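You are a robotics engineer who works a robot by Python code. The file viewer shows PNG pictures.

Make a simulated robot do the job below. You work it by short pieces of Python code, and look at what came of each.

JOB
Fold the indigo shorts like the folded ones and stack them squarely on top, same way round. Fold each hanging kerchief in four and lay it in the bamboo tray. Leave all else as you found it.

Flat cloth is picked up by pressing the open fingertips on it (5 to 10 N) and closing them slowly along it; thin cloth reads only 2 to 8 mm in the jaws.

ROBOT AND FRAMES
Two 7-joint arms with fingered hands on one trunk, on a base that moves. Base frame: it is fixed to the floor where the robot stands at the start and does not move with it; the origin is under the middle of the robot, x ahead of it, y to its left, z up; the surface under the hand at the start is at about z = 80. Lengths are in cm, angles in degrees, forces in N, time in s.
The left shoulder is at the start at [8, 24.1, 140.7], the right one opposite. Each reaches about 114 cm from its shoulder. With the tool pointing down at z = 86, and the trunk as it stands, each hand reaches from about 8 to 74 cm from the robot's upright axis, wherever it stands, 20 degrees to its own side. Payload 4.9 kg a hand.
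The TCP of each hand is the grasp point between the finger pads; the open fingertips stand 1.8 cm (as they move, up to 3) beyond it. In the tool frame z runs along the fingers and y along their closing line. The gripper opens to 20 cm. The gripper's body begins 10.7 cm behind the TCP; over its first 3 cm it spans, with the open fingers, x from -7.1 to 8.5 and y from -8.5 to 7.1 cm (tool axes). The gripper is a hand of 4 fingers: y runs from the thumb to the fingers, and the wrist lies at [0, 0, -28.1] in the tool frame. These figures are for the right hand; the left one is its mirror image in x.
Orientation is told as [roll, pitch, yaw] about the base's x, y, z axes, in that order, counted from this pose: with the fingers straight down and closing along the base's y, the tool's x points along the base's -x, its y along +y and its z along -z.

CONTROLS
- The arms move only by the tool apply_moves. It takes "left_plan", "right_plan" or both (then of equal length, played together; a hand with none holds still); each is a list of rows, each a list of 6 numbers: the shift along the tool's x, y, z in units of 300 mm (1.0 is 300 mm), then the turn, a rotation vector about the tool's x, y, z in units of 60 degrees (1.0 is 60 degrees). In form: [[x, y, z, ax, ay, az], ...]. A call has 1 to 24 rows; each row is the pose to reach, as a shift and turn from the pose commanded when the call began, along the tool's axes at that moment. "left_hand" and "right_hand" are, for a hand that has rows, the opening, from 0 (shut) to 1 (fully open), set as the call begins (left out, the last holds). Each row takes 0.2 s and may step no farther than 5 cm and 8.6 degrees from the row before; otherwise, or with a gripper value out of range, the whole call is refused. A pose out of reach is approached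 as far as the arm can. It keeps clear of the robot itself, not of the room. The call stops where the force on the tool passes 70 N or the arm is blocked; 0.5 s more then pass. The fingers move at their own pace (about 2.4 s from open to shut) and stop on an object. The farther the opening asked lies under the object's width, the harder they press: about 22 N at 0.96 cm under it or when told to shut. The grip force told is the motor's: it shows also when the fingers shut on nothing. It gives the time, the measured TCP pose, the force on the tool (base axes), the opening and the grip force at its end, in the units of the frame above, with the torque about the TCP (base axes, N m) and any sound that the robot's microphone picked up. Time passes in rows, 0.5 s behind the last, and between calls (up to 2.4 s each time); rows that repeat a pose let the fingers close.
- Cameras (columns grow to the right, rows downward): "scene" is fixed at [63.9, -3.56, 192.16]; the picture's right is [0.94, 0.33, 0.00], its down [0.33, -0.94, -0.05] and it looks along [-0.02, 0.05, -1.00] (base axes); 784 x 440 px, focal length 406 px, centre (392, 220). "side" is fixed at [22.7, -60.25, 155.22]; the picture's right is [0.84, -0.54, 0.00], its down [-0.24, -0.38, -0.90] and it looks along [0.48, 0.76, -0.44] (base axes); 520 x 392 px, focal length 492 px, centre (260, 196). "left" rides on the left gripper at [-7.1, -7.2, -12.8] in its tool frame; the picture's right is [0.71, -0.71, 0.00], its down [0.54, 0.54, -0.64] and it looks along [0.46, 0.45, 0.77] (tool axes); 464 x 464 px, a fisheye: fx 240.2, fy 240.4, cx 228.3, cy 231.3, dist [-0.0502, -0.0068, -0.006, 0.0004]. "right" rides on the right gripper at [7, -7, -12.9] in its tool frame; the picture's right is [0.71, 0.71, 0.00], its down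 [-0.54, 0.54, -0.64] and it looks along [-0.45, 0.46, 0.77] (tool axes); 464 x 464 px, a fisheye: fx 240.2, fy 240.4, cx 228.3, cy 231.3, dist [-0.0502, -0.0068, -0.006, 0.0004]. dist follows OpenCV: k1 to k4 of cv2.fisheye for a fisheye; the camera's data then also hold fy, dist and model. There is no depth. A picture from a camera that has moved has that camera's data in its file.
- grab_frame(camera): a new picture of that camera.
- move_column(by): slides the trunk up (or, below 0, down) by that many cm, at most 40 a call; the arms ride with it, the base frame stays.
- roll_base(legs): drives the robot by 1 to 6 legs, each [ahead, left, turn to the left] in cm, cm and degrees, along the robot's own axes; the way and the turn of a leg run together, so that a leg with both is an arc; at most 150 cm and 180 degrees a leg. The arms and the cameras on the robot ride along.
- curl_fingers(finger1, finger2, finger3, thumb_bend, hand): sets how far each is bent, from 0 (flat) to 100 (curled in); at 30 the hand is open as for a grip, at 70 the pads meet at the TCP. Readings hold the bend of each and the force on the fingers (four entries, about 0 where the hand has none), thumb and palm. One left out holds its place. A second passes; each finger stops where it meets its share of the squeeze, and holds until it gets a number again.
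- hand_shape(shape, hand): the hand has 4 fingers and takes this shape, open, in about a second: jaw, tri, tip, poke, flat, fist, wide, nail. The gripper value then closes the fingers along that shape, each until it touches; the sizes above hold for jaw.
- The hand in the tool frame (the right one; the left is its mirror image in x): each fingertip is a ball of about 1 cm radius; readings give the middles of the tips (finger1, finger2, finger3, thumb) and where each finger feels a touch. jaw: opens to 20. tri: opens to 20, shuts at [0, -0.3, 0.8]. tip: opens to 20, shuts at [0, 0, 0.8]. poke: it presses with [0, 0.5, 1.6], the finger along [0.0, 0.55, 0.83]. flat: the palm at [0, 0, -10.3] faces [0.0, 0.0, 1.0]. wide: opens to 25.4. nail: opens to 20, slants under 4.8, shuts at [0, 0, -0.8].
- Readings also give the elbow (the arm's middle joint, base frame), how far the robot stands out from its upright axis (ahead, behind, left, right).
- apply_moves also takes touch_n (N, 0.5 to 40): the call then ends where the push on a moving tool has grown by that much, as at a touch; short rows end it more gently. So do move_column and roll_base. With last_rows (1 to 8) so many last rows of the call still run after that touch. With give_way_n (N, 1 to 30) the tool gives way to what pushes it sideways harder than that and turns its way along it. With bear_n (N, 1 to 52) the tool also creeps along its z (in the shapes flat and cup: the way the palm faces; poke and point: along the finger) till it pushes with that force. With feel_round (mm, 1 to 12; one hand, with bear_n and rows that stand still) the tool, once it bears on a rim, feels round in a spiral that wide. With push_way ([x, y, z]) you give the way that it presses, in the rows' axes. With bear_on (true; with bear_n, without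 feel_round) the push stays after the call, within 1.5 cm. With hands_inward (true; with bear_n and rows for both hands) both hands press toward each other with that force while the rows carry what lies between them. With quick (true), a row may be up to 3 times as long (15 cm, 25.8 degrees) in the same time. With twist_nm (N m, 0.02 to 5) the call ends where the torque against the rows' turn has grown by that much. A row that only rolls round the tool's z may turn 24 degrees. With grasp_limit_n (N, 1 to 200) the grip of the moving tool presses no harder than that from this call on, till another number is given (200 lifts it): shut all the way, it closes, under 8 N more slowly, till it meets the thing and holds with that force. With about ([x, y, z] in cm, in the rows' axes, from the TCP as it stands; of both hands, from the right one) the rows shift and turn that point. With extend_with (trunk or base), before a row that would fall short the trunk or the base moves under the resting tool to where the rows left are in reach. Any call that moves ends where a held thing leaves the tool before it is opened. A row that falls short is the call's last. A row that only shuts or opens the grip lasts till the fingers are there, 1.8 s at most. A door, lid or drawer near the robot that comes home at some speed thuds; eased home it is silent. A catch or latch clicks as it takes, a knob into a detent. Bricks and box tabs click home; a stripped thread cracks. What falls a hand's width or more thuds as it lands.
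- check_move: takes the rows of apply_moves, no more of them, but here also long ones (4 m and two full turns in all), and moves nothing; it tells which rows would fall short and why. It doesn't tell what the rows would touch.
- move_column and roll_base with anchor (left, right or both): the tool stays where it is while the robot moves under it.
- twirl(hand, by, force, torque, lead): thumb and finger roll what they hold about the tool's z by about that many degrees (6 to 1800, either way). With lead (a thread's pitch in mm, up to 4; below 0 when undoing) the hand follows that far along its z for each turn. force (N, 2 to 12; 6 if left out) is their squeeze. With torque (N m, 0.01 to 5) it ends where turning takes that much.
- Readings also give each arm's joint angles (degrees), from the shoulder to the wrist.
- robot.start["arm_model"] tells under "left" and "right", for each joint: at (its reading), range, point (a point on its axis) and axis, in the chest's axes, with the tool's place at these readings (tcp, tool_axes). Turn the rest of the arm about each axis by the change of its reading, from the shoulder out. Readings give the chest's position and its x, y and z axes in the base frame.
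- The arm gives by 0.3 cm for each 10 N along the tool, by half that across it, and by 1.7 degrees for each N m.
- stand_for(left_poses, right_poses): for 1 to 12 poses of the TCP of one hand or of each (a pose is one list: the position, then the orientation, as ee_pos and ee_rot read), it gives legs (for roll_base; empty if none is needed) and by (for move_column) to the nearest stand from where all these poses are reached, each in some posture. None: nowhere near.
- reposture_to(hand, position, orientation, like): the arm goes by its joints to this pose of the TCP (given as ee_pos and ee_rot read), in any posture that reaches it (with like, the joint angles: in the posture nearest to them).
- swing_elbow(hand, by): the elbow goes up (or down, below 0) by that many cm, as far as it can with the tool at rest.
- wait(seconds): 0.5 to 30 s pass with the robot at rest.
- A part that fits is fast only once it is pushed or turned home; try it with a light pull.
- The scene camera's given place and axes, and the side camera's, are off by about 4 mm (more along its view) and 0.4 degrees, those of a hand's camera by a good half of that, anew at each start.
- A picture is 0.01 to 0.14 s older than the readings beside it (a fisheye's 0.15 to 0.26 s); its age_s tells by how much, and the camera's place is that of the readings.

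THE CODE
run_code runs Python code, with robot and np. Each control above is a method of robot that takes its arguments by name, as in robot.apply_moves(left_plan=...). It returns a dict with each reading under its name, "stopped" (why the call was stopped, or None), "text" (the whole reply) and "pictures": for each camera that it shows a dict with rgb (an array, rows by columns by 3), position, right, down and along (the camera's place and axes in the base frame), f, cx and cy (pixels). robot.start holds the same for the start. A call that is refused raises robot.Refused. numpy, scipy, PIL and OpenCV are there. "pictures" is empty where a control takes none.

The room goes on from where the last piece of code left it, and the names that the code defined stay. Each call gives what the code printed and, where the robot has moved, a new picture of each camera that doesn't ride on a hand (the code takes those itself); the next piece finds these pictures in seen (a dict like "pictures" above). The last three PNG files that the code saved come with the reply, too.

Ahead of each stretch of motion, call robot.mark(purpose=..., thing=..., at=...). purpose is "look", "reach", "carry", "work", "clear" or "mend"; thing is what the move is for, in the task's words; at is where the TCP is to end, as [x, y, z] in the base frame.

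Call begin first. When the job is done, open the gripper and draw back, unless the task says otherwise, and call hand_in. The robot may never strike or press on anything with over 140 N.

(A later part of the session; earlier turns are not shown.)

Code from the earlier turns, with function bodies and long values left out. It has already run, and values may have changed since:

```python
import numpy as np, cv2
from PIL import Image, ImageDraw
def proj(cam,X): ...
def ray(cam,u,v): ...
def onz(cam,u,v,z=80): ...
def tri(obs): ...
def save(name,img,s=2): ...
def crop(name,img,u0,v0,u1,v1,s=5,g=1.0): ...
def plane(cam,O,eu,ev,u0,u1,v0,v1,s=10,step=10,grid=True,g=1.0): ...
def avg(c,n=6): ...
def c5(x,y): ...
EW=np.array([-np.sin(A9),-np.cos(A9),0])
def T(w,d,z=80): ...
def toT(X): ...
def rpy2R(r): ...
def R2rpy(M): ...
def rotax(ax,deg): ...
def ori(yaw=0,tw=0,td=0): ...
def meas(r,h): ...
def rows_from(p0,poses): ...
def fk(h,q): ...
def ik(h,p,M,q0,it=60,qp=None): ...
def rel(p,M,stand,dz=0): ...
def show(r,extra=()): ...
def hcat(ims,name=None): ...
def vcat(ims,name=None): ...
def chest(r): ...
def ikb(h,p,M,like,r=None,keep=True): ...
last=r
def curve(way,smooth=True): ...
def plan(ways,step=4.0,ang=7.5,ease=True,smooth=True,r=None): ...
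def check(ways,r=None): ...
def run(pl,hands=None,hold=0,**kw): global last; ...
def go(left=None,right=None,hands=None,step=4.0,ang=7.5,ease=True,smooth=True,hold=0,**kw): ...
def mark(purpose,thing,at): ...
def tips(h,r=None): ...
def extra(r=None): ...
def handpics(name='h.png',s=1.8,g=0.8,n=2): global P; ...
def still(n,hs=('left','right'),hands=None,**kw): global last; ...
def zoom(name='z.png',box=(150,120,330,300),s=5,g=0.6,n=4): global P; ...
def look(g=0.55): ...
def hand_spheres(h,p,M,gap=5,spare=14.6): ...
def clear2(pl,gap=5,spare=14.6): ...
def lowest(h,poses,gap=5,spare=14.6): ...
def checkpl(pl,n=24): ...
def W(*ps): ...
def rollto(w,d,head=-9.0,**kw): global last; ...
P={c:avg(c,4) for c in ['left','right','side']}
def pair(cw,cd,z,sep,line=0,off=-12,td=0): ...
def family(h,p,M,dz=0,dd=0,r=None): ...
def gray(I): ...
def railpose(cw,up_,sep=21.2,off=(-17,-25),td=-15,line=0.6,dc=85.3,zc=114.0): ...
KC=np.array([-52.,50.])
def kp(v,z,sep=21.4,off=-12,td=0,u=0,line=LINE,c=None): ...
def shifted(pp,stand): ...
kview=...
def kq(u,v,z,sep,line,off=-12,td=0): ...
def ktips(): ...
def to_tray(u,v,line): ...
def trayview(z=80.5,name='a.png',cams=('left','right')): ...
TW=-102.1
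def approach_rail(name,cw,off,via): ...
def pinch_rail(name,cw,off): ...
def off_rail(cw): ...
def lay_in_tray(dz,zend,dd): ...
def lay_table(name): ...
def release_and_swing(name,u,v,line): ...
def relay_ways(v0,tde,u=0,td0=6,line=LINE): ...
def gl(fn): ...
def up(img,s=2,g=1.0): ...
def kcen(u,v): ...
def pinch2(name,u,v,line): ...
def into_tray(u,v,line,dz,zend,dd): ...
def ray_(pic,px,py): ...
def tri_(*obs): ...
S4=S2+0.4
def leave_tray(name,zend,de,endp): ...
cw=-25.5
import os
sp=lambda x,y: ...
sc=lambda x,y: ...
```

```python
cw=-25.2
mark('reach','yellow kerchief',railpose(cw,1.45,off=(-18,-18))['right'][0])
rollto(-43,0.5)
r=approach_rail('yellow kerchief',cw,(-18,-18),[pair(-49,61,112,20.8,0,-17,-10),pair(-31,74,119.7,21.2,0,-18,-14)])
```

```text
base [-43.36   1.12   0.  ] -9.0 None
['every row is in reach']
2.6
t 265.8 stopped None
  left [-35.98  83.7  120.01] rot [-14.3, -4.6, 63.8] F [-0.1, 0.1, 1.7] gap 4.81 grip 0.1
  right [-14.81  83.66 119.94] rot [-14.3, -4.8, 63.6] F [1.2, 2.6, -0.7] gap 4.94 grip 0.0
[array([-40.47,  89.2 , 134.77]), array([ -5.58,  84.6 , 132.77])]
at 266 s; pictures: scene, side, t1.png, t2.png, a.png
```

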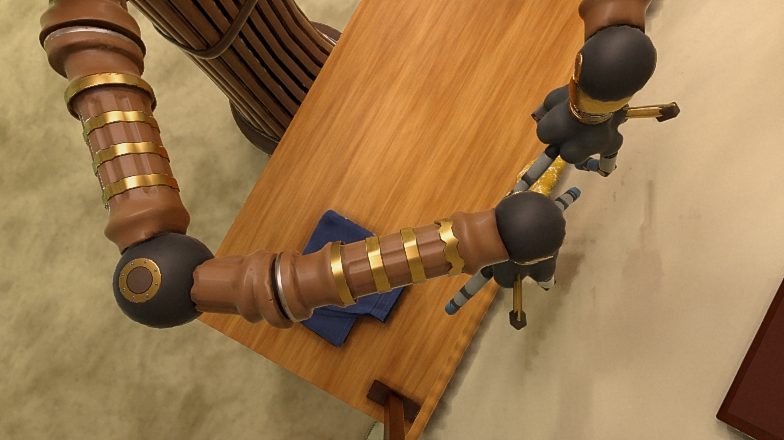

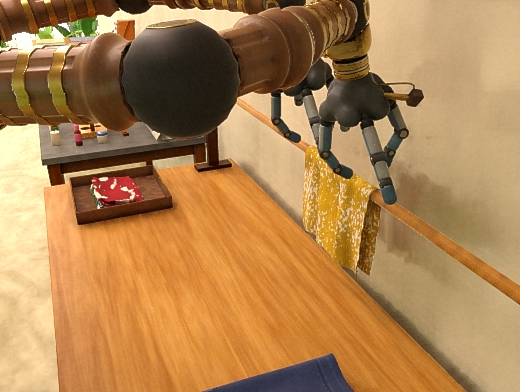

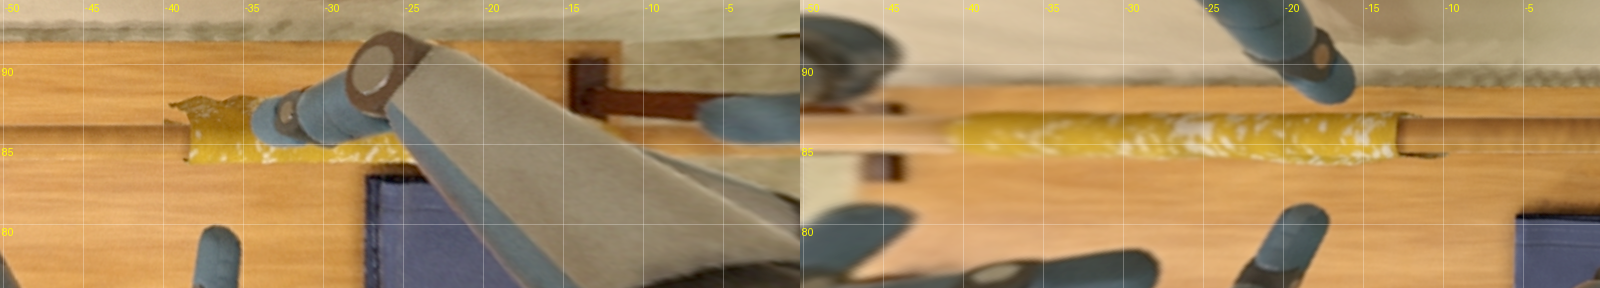

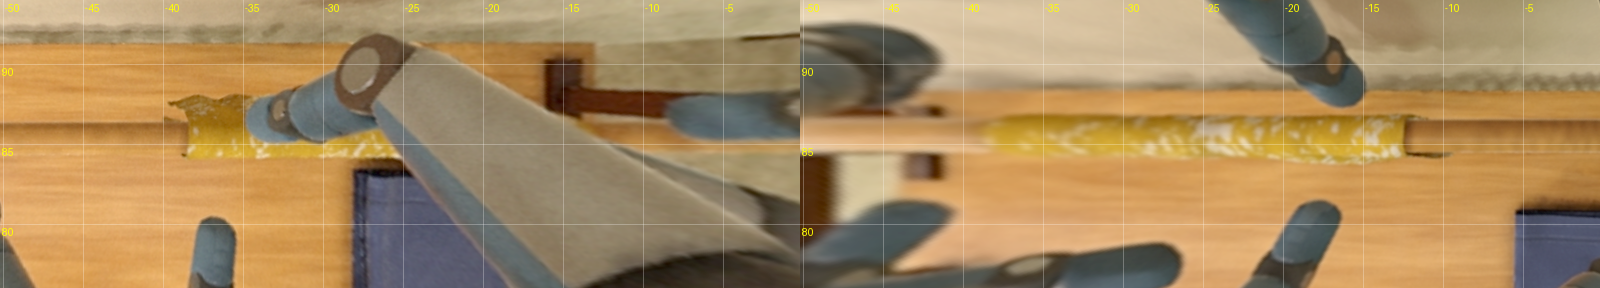

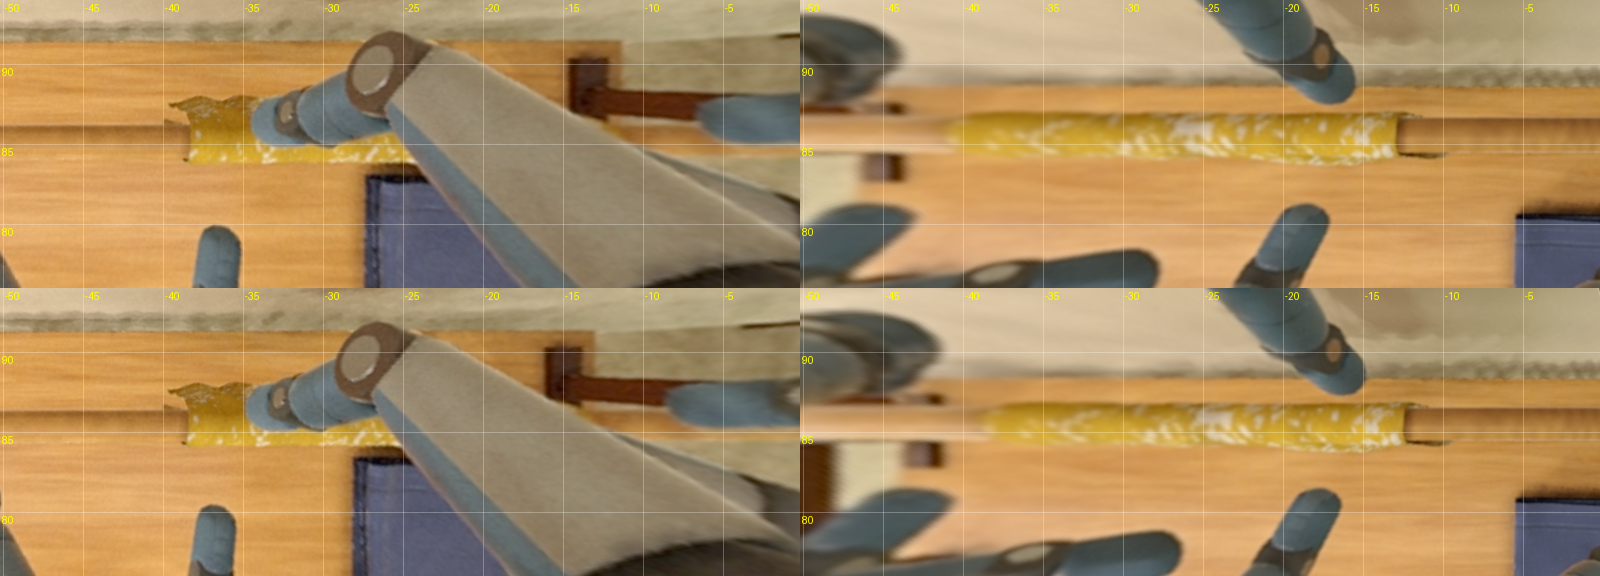

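```python
cw=-25.45
r=pinch_rail('yellow kerchief',cw,(-18,-18))
P['side']=avg('side',2); crop('a.png',P['side']['rgb'],270,100,420,290,5,g=0.8)
```

```text
t 267.6 stopped None
  left [-36.02  84.76 115.42] rot [-14.3, -4.6, 63.8] F [1.8, -1.1, 1.9] gap 4.81 grip 0.1
  right [-14.75  85.03 115.47] rot [-14.3, -4.2, 64.0] F [1.2, 4.0, -1.9] gap 4.94 grip 0.0
t 270.5 stopped None
  left [-36.06  84.76 115.69] rot [-14.4, -4.6, 64.1] F [2.3, 0.5, 6.1] gap 1.22 grip 4.8
       fingertips [[-13.07, -0.02, -0.08], [0.19, 1.85, 1.01], [13.04, 0.03, -0.09], [-0.02, -1.96, 1.05]]
  right [-14.93  84.98 115.66] rot [-14.3, -4.2, 64.3] F [-0.6, 6.2, 1.8] gap 1.48 grip 9.3
       fingertips [[11.6, 0.05, 0.57], [0.13, 2.1, 0.94], [-11.67, 0.04, 0.68], [0.01, -1.64, 0.98]]
t 272.8 stopped None
  left [-35.99  84.38 117.06] rot [-14.3, -4.6, 64.0] F [1.5, -0.5, 2.4] gap 0.83 grip 3.9
       fingertips [[-12.49, 0.03, 0.09], [0.02, 0.91, 0.62], [12.51, 0.06, 0.1], [0.01, -1.15, 0.64]]
  right [-14.7   84.62 117.08] rot [-14.2, -4.9, 64.1] F [0.9, 4.8, -1.9] gap 0.83 grip 3.8
       fingertips [[12.55, 0.03, 0.09], [0.06, 1.07, 0.59], [-12.7, 0.07, 0.07], [0.02, -1.02, 0.78]]
t 274.5 stopped None
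  left [-36.16  83.55 121.97] rot [-14.5, -3.7, 67.2] F [1.0, -0.7, 1.5] gap 0.86 grip 5.7
  right [-14.77  83.7  122.02] rot [-14.5, -4.0, 67.1] F [0.5, 3.7, -2.0] gap 0.78 grip 5.5
at 275 s; pictures: scene, side, z.png, a.png
```

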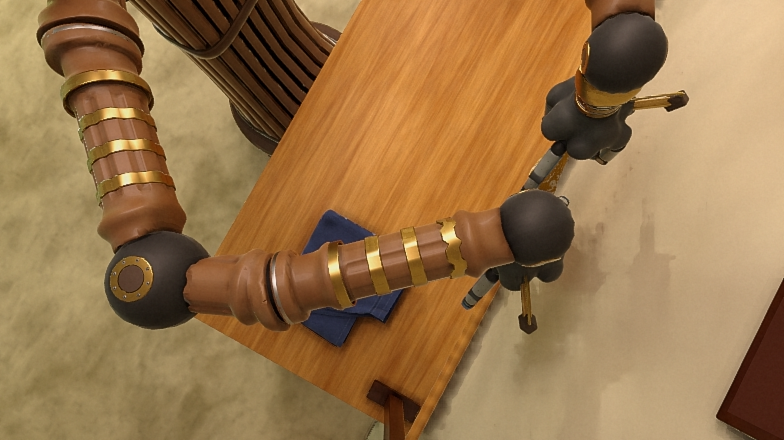

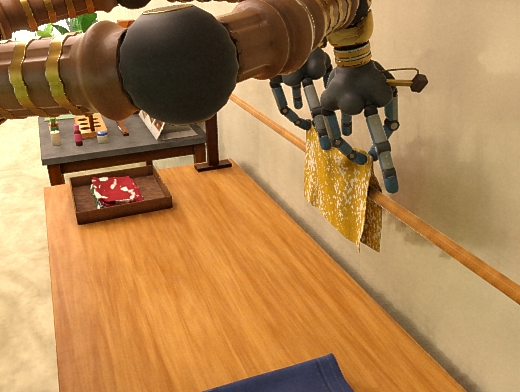

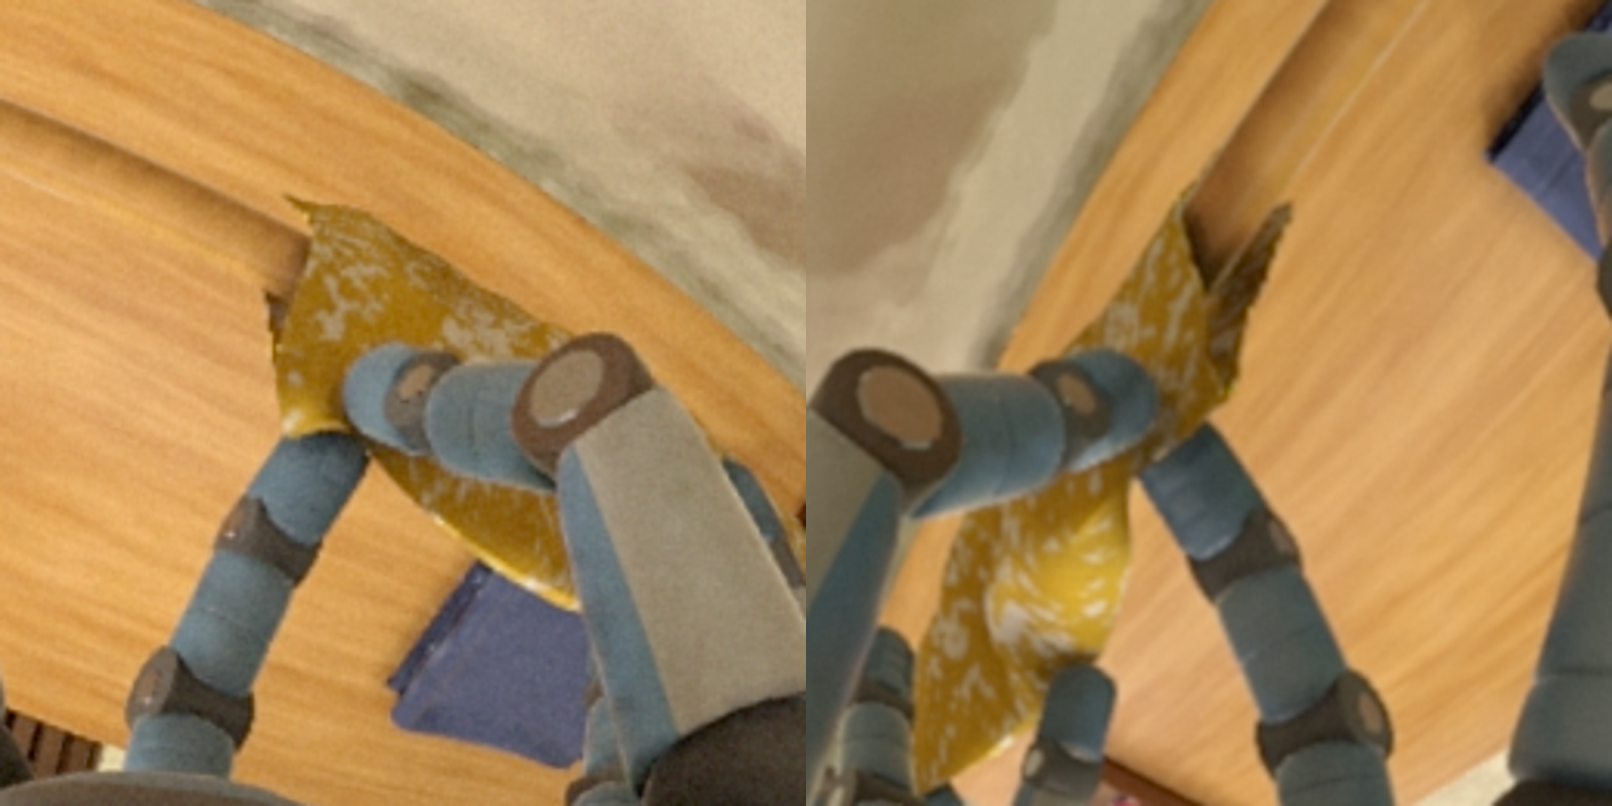

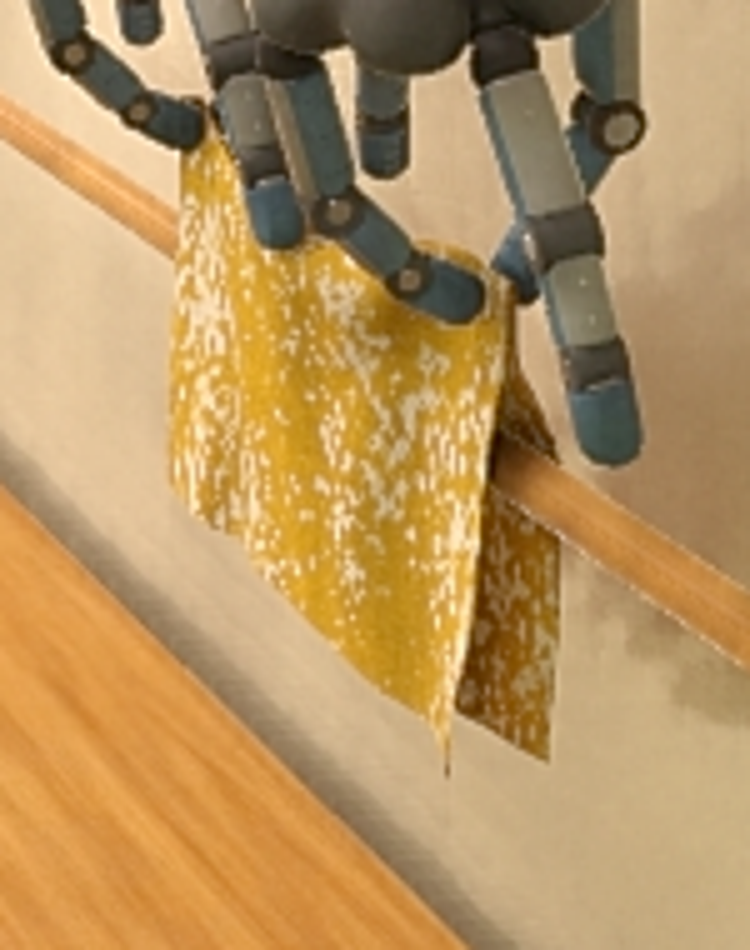

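```python
KC0=KC.copy()
bx=toT([*last['robot x, y, heading'][:2],0]); KC=KC0+np.array([bx[0]+63.9,bx[1]-0.25]); print(KC)
SEP=22.2
UPW,DNW=relay_ways(-17,24,-6,2)
Hc=kcen(-6,-17)
ways=W(pair(cw+0.3,82.5,130,21.8,0,-13,-15),pair(cw-0.8,78,136,22,-2,-12,-14),pair(cw-8,64,131,22.1,-14,-12,-7),pair(Hc[0]+3.5,Hc[1]+6,118,22.2,-38,-12,0),kp(-17,106.5,SEP,td=2,u=-6))
pl=plan(ways,step=3.6); res=checkpl(pl); print(clear2(pl,1).min())
res2=checkpl(plan({h:ways[h]+W(*DNW)[h] for h in ways},step=3.6))
assert 'every row is in reach' in res['text'] and 'every row is in reach' in res2['text']
mark('carry','yellow kerchief',DNW[-1]['right'][0])
r=run(pl); show(r)
P['side']=avg('side',2); crop('a.png',P['side']['rgb'],40,130,260,370,4.5,g=0.7)
zoom(box=(110,80,370,340),s=3.1,g=0.7,n=1)
```

```text
[-31.48  50.87]
['every row is in reach']
1.6
['every row is in reach']
t 281.4 stopped None
  left [-55.71  50.84 106.51] rot [2.1, 0.4, 24.2] F [0.8, 0.5, 0.7] gap 0.57 grip 5.2
  right [-39.97  35.26 106.43] rot [1.8, 0.7, 24.1] F [0.5, 2.9, -0.4] gap 0.44 grip 5.4
Traceback (most recent call last):
  File "code88", line 12, in <module>
    P['side']=avg('side',2); crop('a.png',P['side']['rgb'],40,130,260,370,4.5,g=0.7)
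                             ~~~~^^^^^^^^^^^^^^^^^^^^^^^^^^^^^^^^^^^^^^^^^^^^^^^^^^^
TypeError: 'float' object cannot be interpreted as an integer
at 281 s; pictures: scene, side
```

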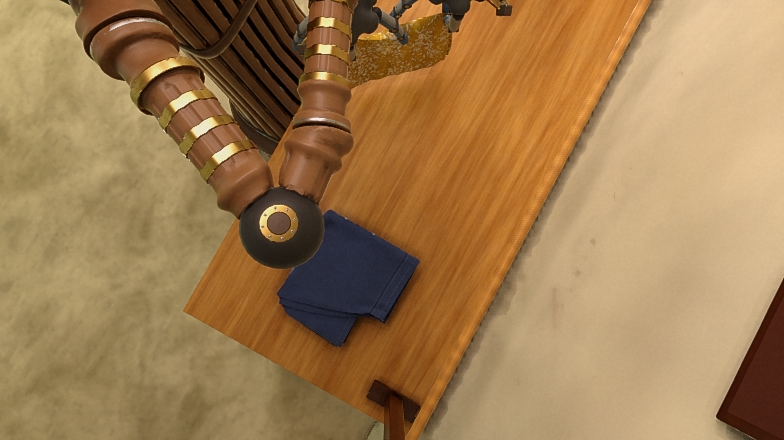

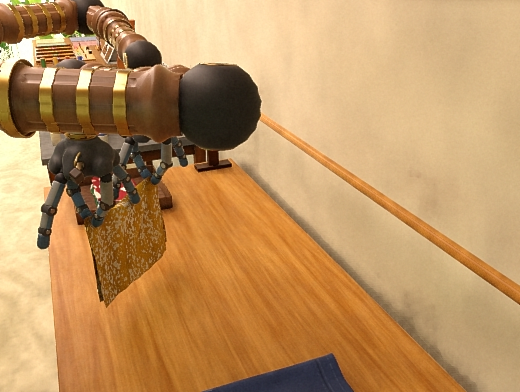

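```python
P['side']=avg('side',3); crop('a.png',P['side']['rgb'],60,165,200,325,6,g=0.7)
zoom(box=(110,80,370,340),s=3.1,g=0.7,n=2)
```

```text
at 284 s; pictures: a.png, z.png
```

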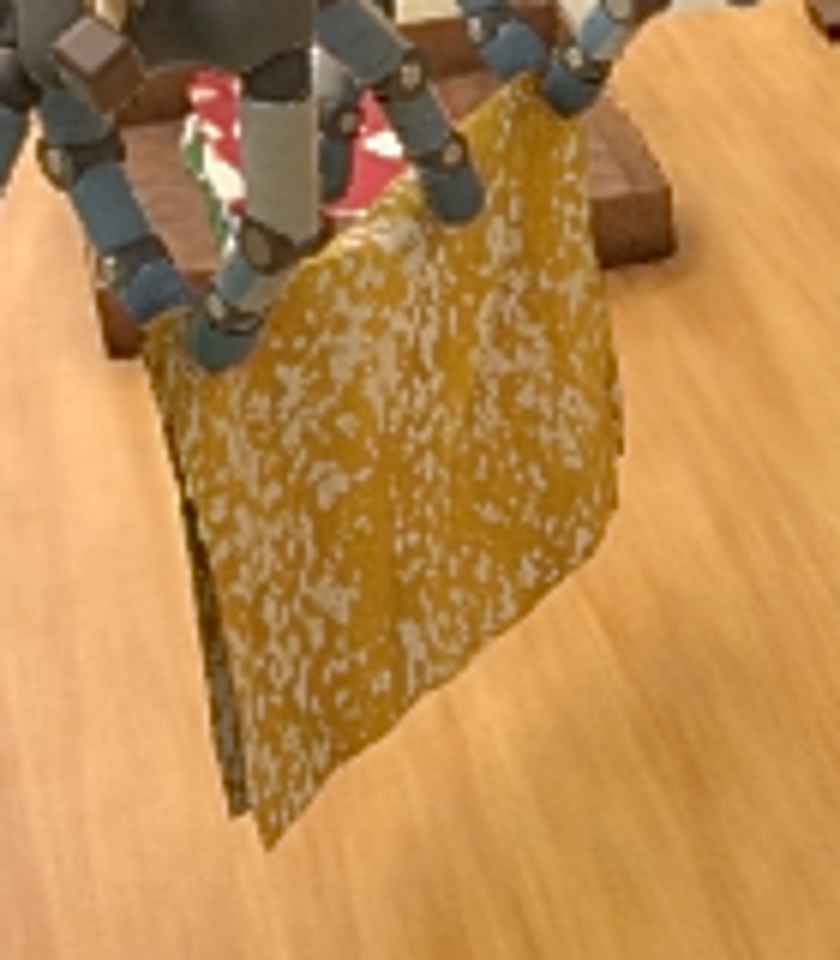

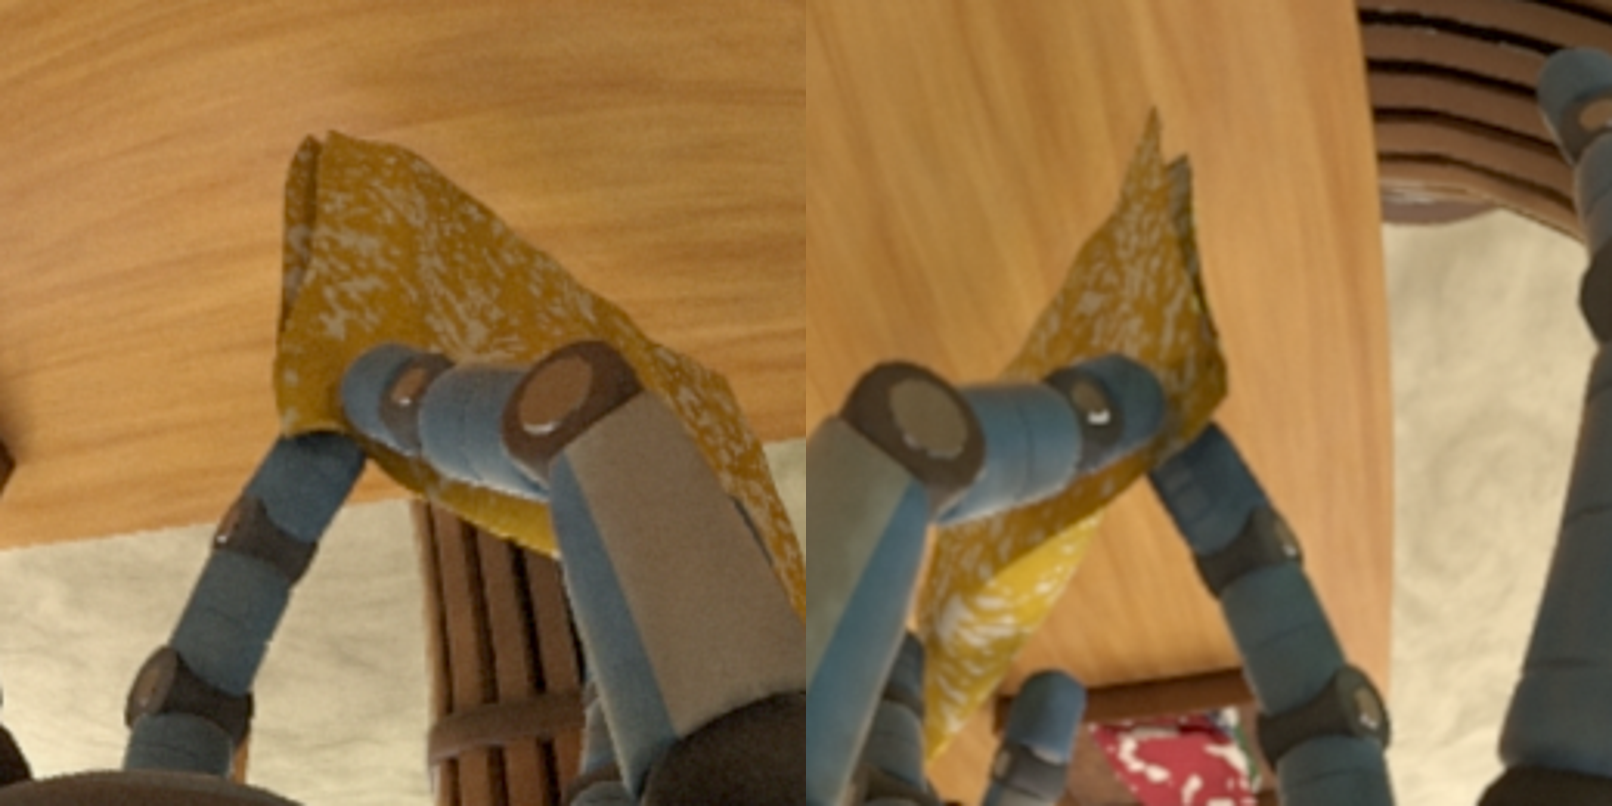

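```python
kk=lambda v,z,td: kp(v,z,SEP,td=td,u=-6)
DNW=[kk(-16.6,102.6,4),kk(-14.8,100.2,7),kk(-11,97.6,10),kk(-3,92,15),kk(4,87,22),kk(7.3,83.1,24)]
pl=plan(W(*DNW),step=2.4); res=checkpl(pl); assert 'every row is in reach' in res['text']
mark('work','yellow kerchief',DNW[-1]['right'][0])
r=run(pl); show(r); handpics(g=0.7,n=2)
kview(c=kcen(-6,-3))
```

```text
['every row is in reach']
t 287.4 stopped None
  left [-38.31  68.12  83.18] rot [23.7, 4.8, 25.0] F [0.5, 0.4, -1.0] gap 0.44 grip 5.4
  right [-22.63  52.42  83.15] rot [23.6, 4.7, 24.9] F [2.5, 2.7, 0.2] gap 0.31 grip 4.9
at 288 s; pictures: scene, side, h.png, a.png
```

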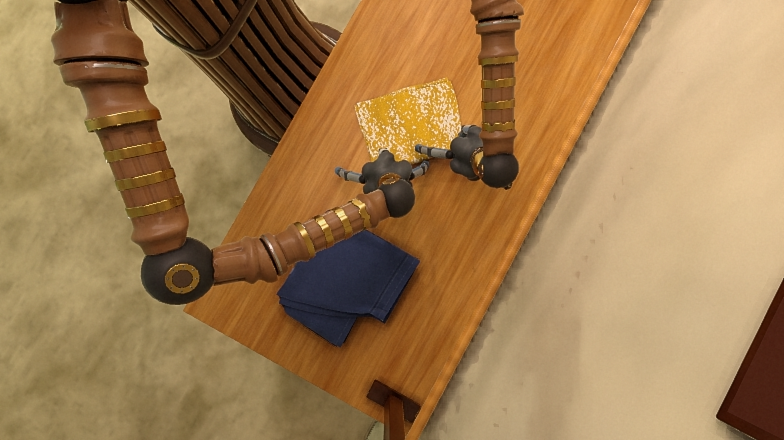

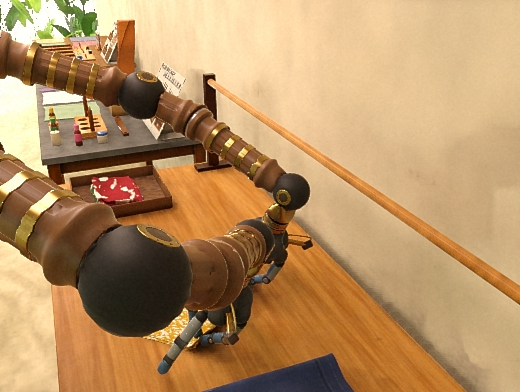

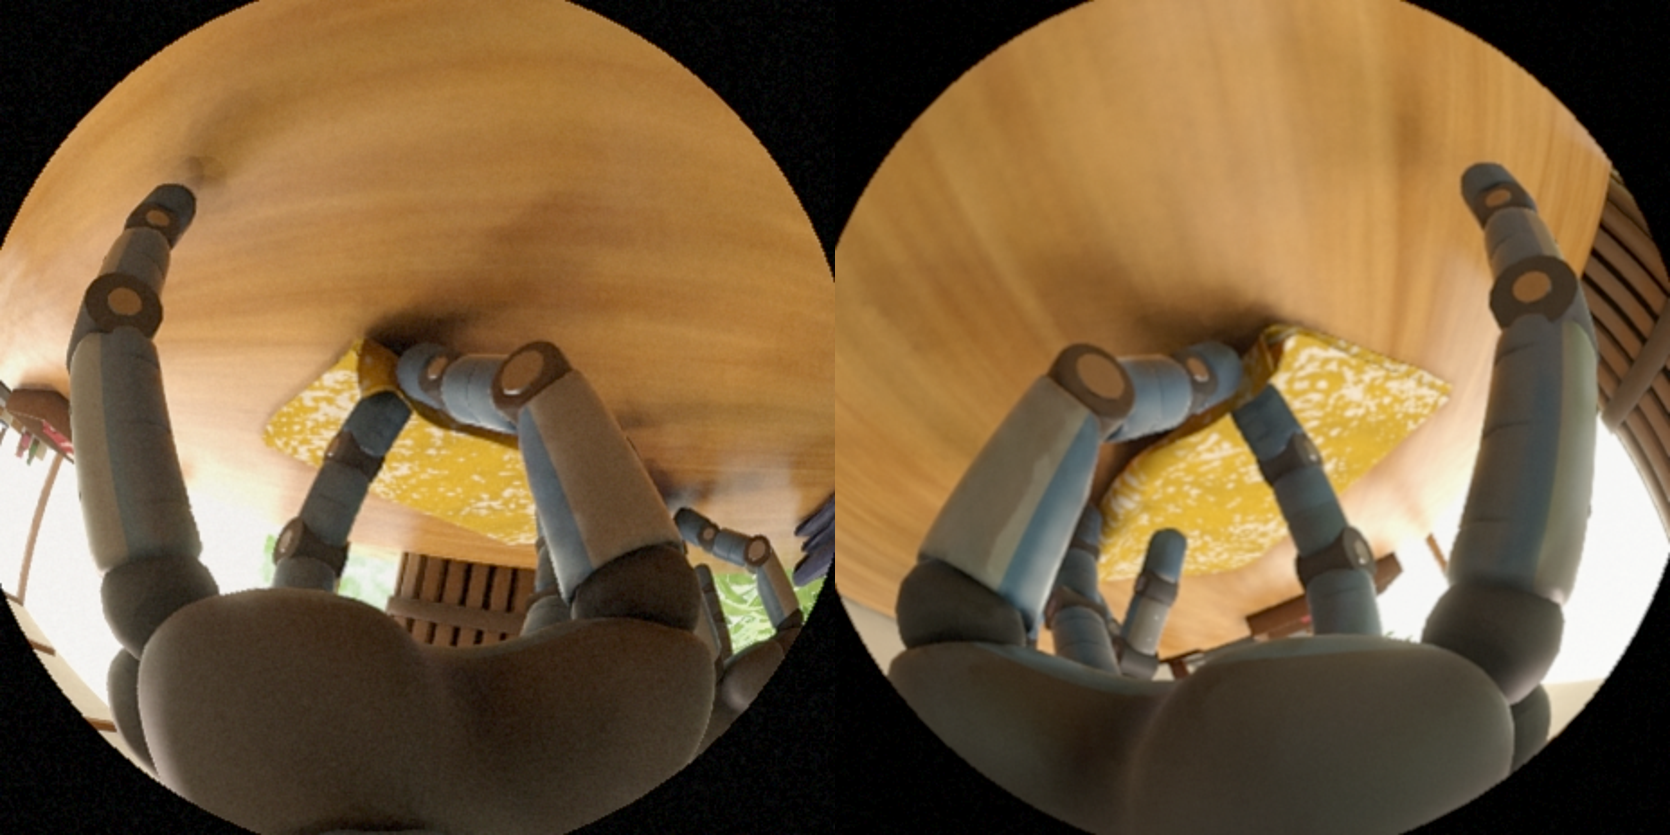

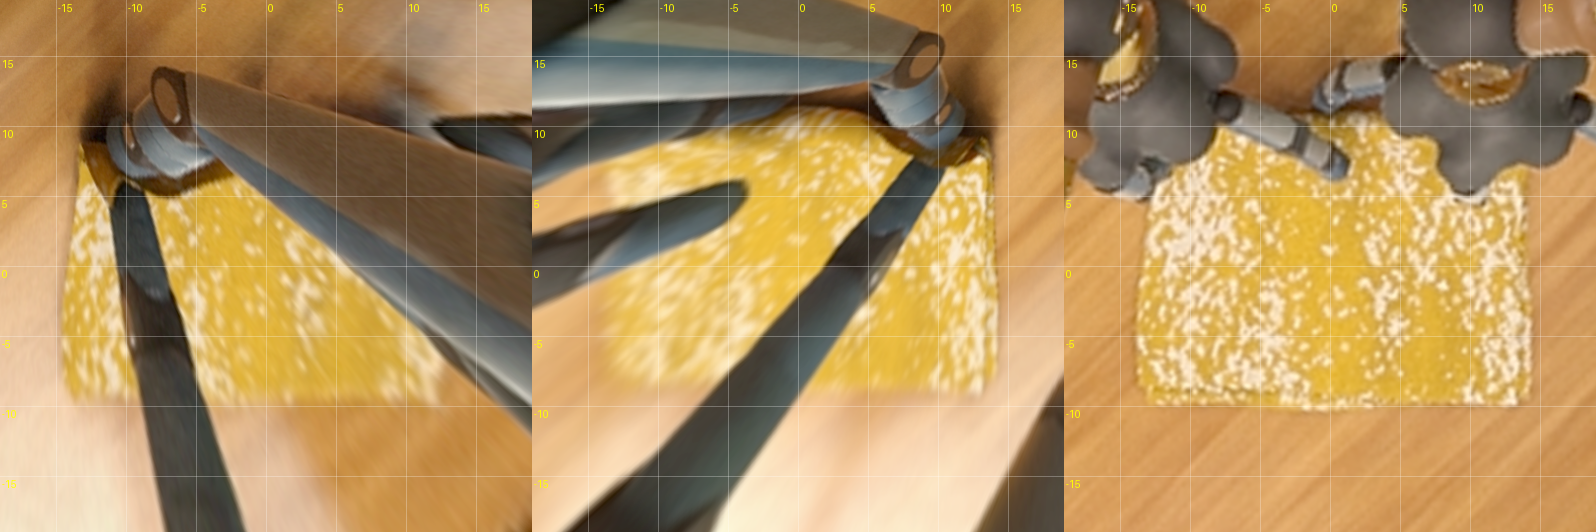

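```python
u0=-6; vf=7.3; vc=-1.5; S2=17.8; S4=S2+0.4
mark('clear','yellow kerchief',kp(vf+0.7,86.5,SEP,td=18,u=u0)['right'][0])
go(**W(kp(vf+0.2,83.6,SEP,td=23,u=u0)),hands=dict(left=0.17,right=0.17),hold=1)
mark('reach','yellow kerchief',kq(u0-0.5,vc,82,S2,45)['right'][0])
ways=W(kp(vf+0.7,86.5,SEP,td=18,u=u0),kq(u0,vf-2.3,89,20.8,-22,-13,8),kq(u0-0.2,vc+2.5,88.5,18.9,18,-12,2),kq(u0-0.5,vc,85.5,S2,45,-12))
pl=plan(ways); res=checkpl(pl); assert 'every row is in reach' in res['text']; print(clear2(pl,3.4).min())
r=run(pl); show(r); handpics(g=0.7,n=2); kview(c=kcen(-5,0)); ktips()
```

```text
['every row is in reach']
0.7
t 292.1 stopped None
  left [-43.5   48.09  85.43] rot [-0.1, 0.0, 113.9] F [2.4, -1.4, 2.3] gap 3.3 grip 0.0
  right [-30.96  60.65  85.54] rot [0.0, -0.1, 113.8] F [3.8, 4.9, -1.6] gap 3.35 grip 0.1
left [[-4.0, -11.0], [-9.1, -9.8]]
right [[-4.0, 6.8], [-9.0, 7.8]]
at 292 s; pictures: scene, side, h.png, a.png
```

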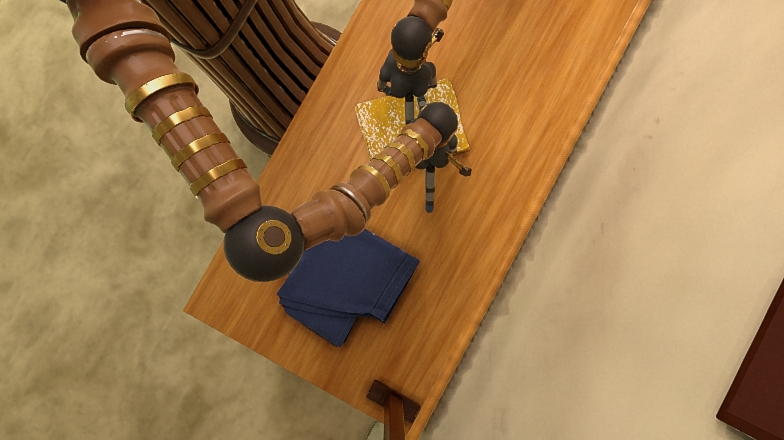

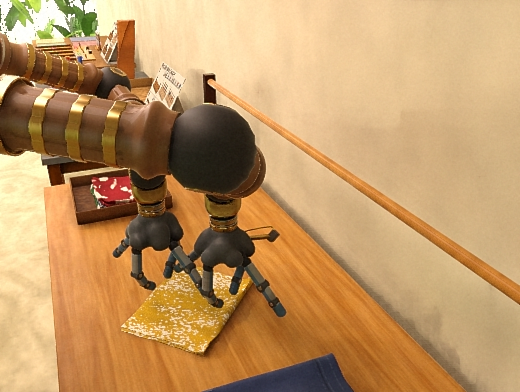

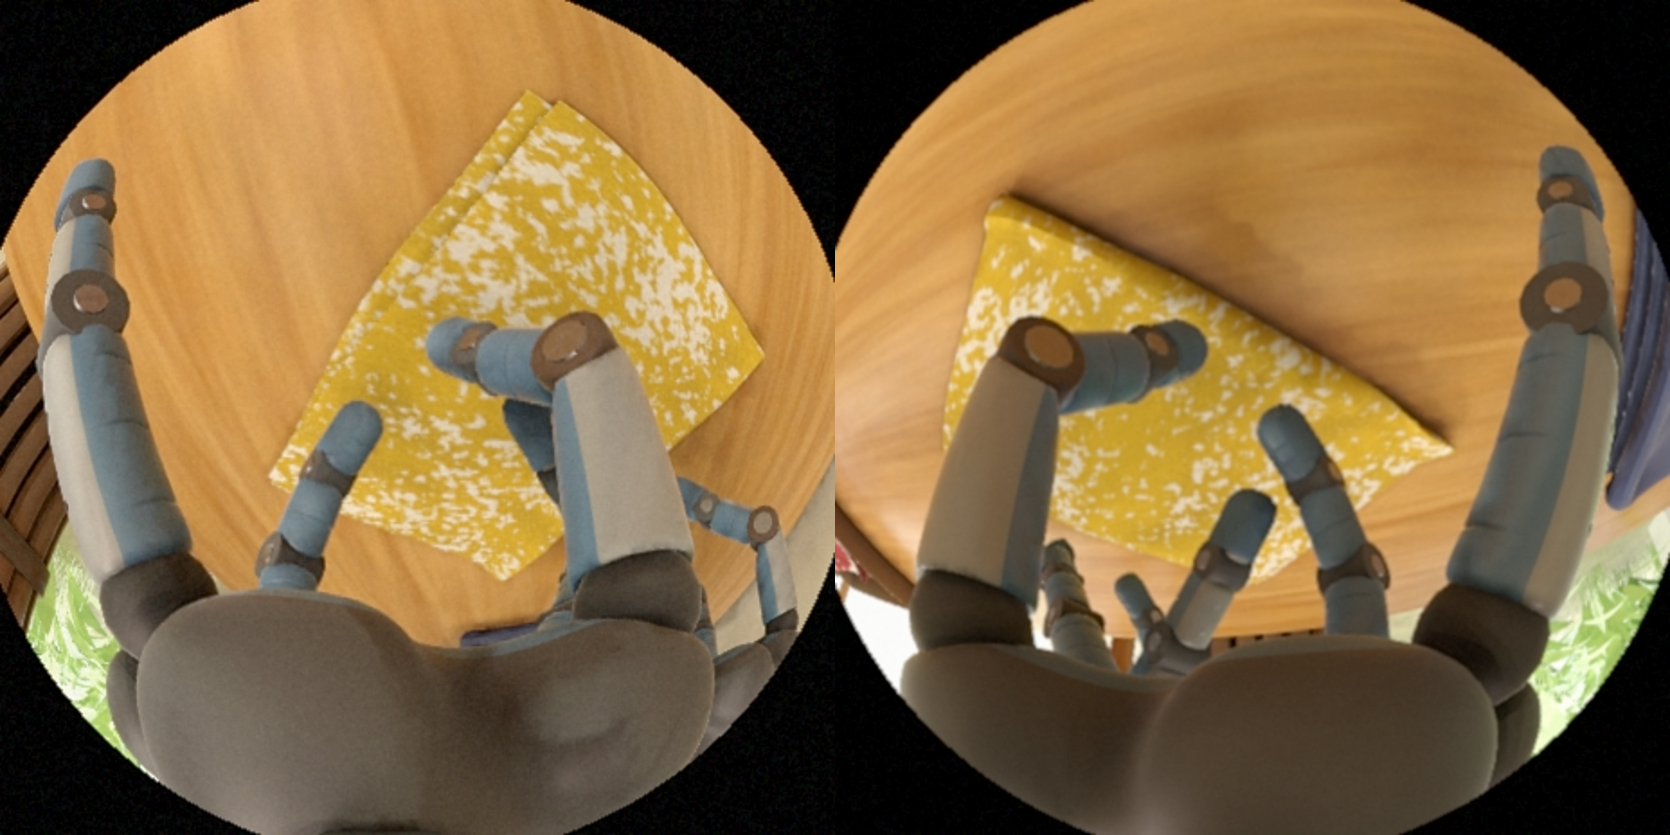

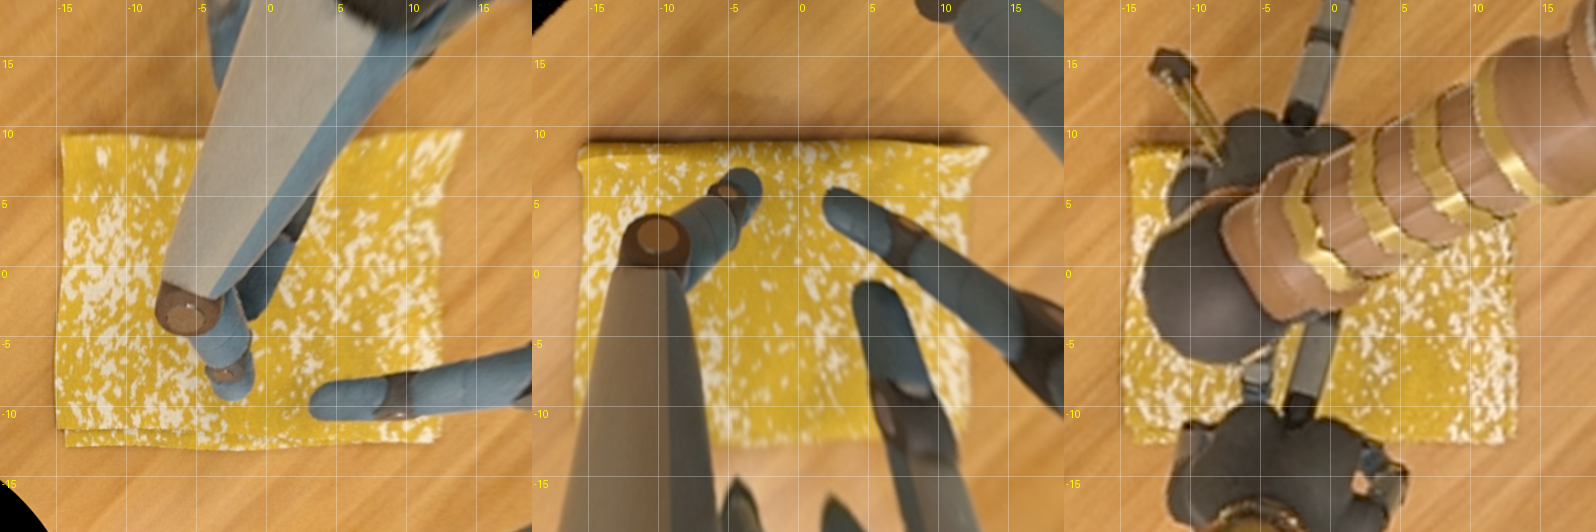

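```python
def pinch2b(name,u,v,line):
    r=go(**W(kq(u,v,82.9,S2,line),kq(u,v,81.82,S2,line)),step=0.9,hold=1); show(r)
    if max(r['left_ee_pos'][2],r['right_ee_pos'][2])>82.3: print('NOT DOWN'); return r
    mark('work',name,kq(u,v,82,S2,line)['right'][0])
    r=still(7,hands=dict(left=0,right=0),bear_n=7,grasp_limit_n=10); show(r,['fingertips'])
    mark('carry',name,T(-93,41.4,86))
    r=go(**W(kq(u,v,88,S2+0.2,line)),step=1.5); show(r)
    zoom(box=(90,60,390,360),s=2.7,g=0.7,n=2)
    P['side']=avg('side',2); crop('a.png',P['side']['rgb'],100,230,300,370,6,g=0.7)
    return r
r=pinch2b('yellow kerchief',-6.55,-1.55,45)
```

```text
t 294.4 stopped None
  left [-43.48  48.08  82.05] rot [0.0, 0.0, 114.2] F [1.8, -2.2, 7.4] gap 3.41 grip 0.1
  right [-30.96  60.76  82.06] rot [-0.2, 0.3, 114.3] F [4.3, 5.1, 5.2] gap 3.38 grip 0.0
t 296.3 stopped None
  left [-43.5   48.1   82.19] rot [0.0, 0.1, 114.2] F [1.7, -1.2, 9.4] gap 0.0 grip 9.9
       fingertips [[-14.55, -0.03, -1.27], [-0.02, 1.21, 0.93], [14.66, -0.02, -1.32], [-0.01, -0.88, 0.86]]
  right [-30.97  60.76  82.13] rot [-0.1, 0.3, 114.3] F [4.1, 5.3, 10.0] gap 0.0 grip 9.7
       fingertips [[14.23, -0.03, -0.9], [-0.02, 1.16, 0.9], [-13.81, -0.04, -0.62], [0.03, -0.8, 0.91]]
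t 298.5 stopped None
  left [-43.53  48.04  87.74] rot [-0.1, 0.1, 113.8] F [2.1, -2.8, 1.3] gap 0.0 grip 10.7
  right [-30.75  60.82  87.59] rot [-0.2, -0.2, 114.3] F [2.4, 5.7, -2.4] gap 0.0 grip 9.9
at 299 s; pictures: scene, side, z.png, a.png
```

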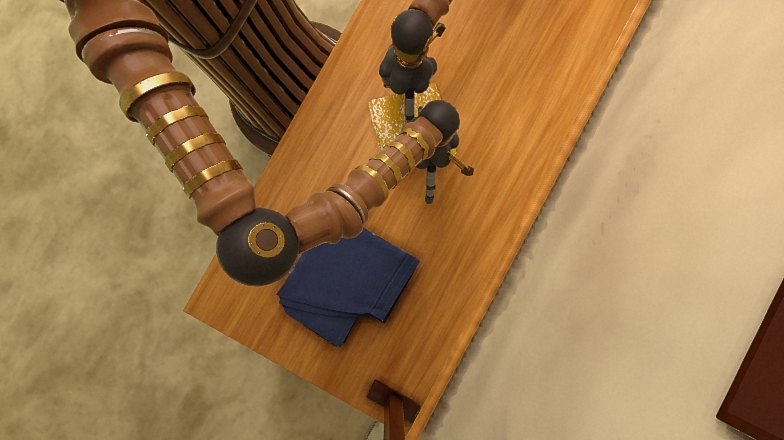

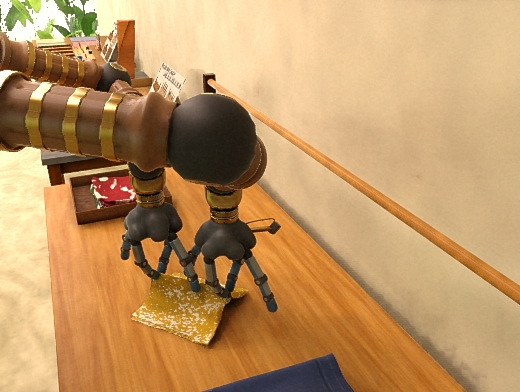

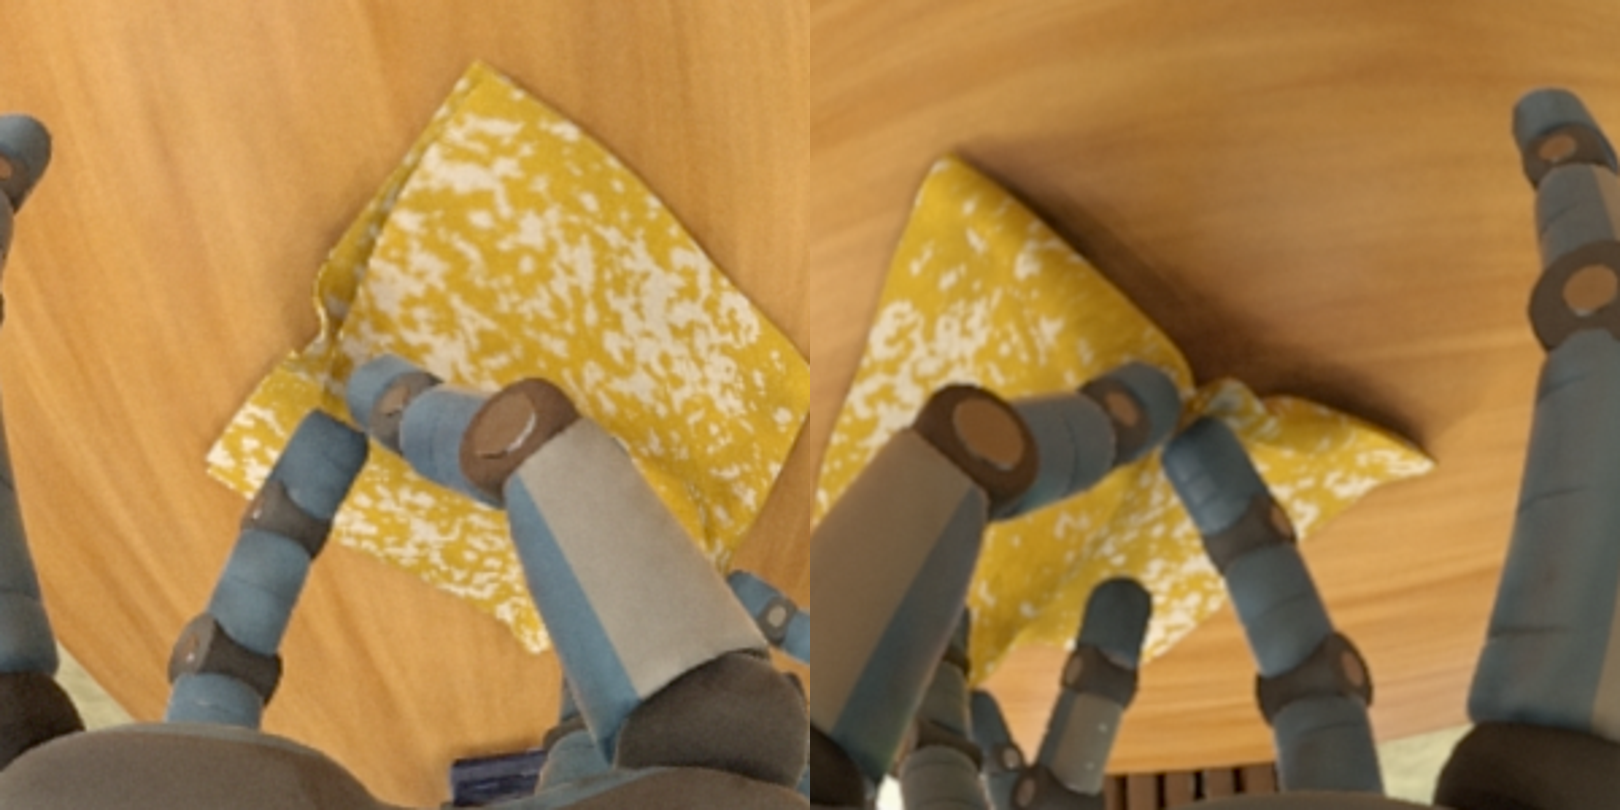

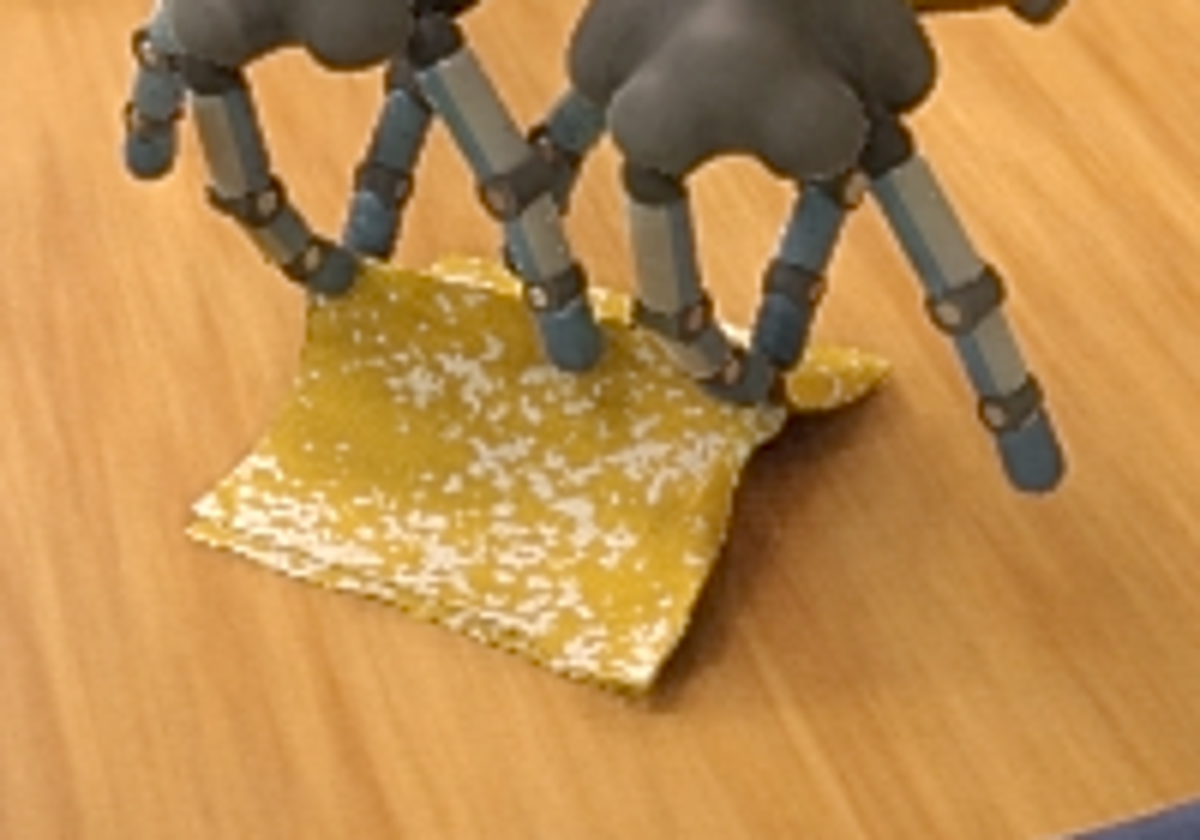

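```python
ways=W(kq(-6.55,-1.55,97,S2+0.3,42),pair(-44,54.6,102.5,S4,31),pair(-57,56.3,102.8,S4,14))
pl=plan(ways,step=3.6); res=checkpl(pl); assert 'every row is in reach' in res['text']
r=run(pl); show(r)
zoom(box=(110,80,370,340),s=3.1,g=0.7,n=2)
P['side']=avg('side',2); crop('a.png',P['side']['rgb'],110,150,250,290,7,g=0.7)
```

```text
['every row is in reach']
t 301.4 stopped None
  left [-65.81  54.15 102.77] rot [0.2, -0.5, 83.2] F [2.2, -1.2, 1.3] gap 0.0 grip 10.3
  right [-48.23  58.62 102.67] rot [0.1, 0.3, 83.0] F [2.2, 5.6, -1.2] gap 0.0 grip 10.3
at 302 s; pictures: scene, side, z.png, a.png
```

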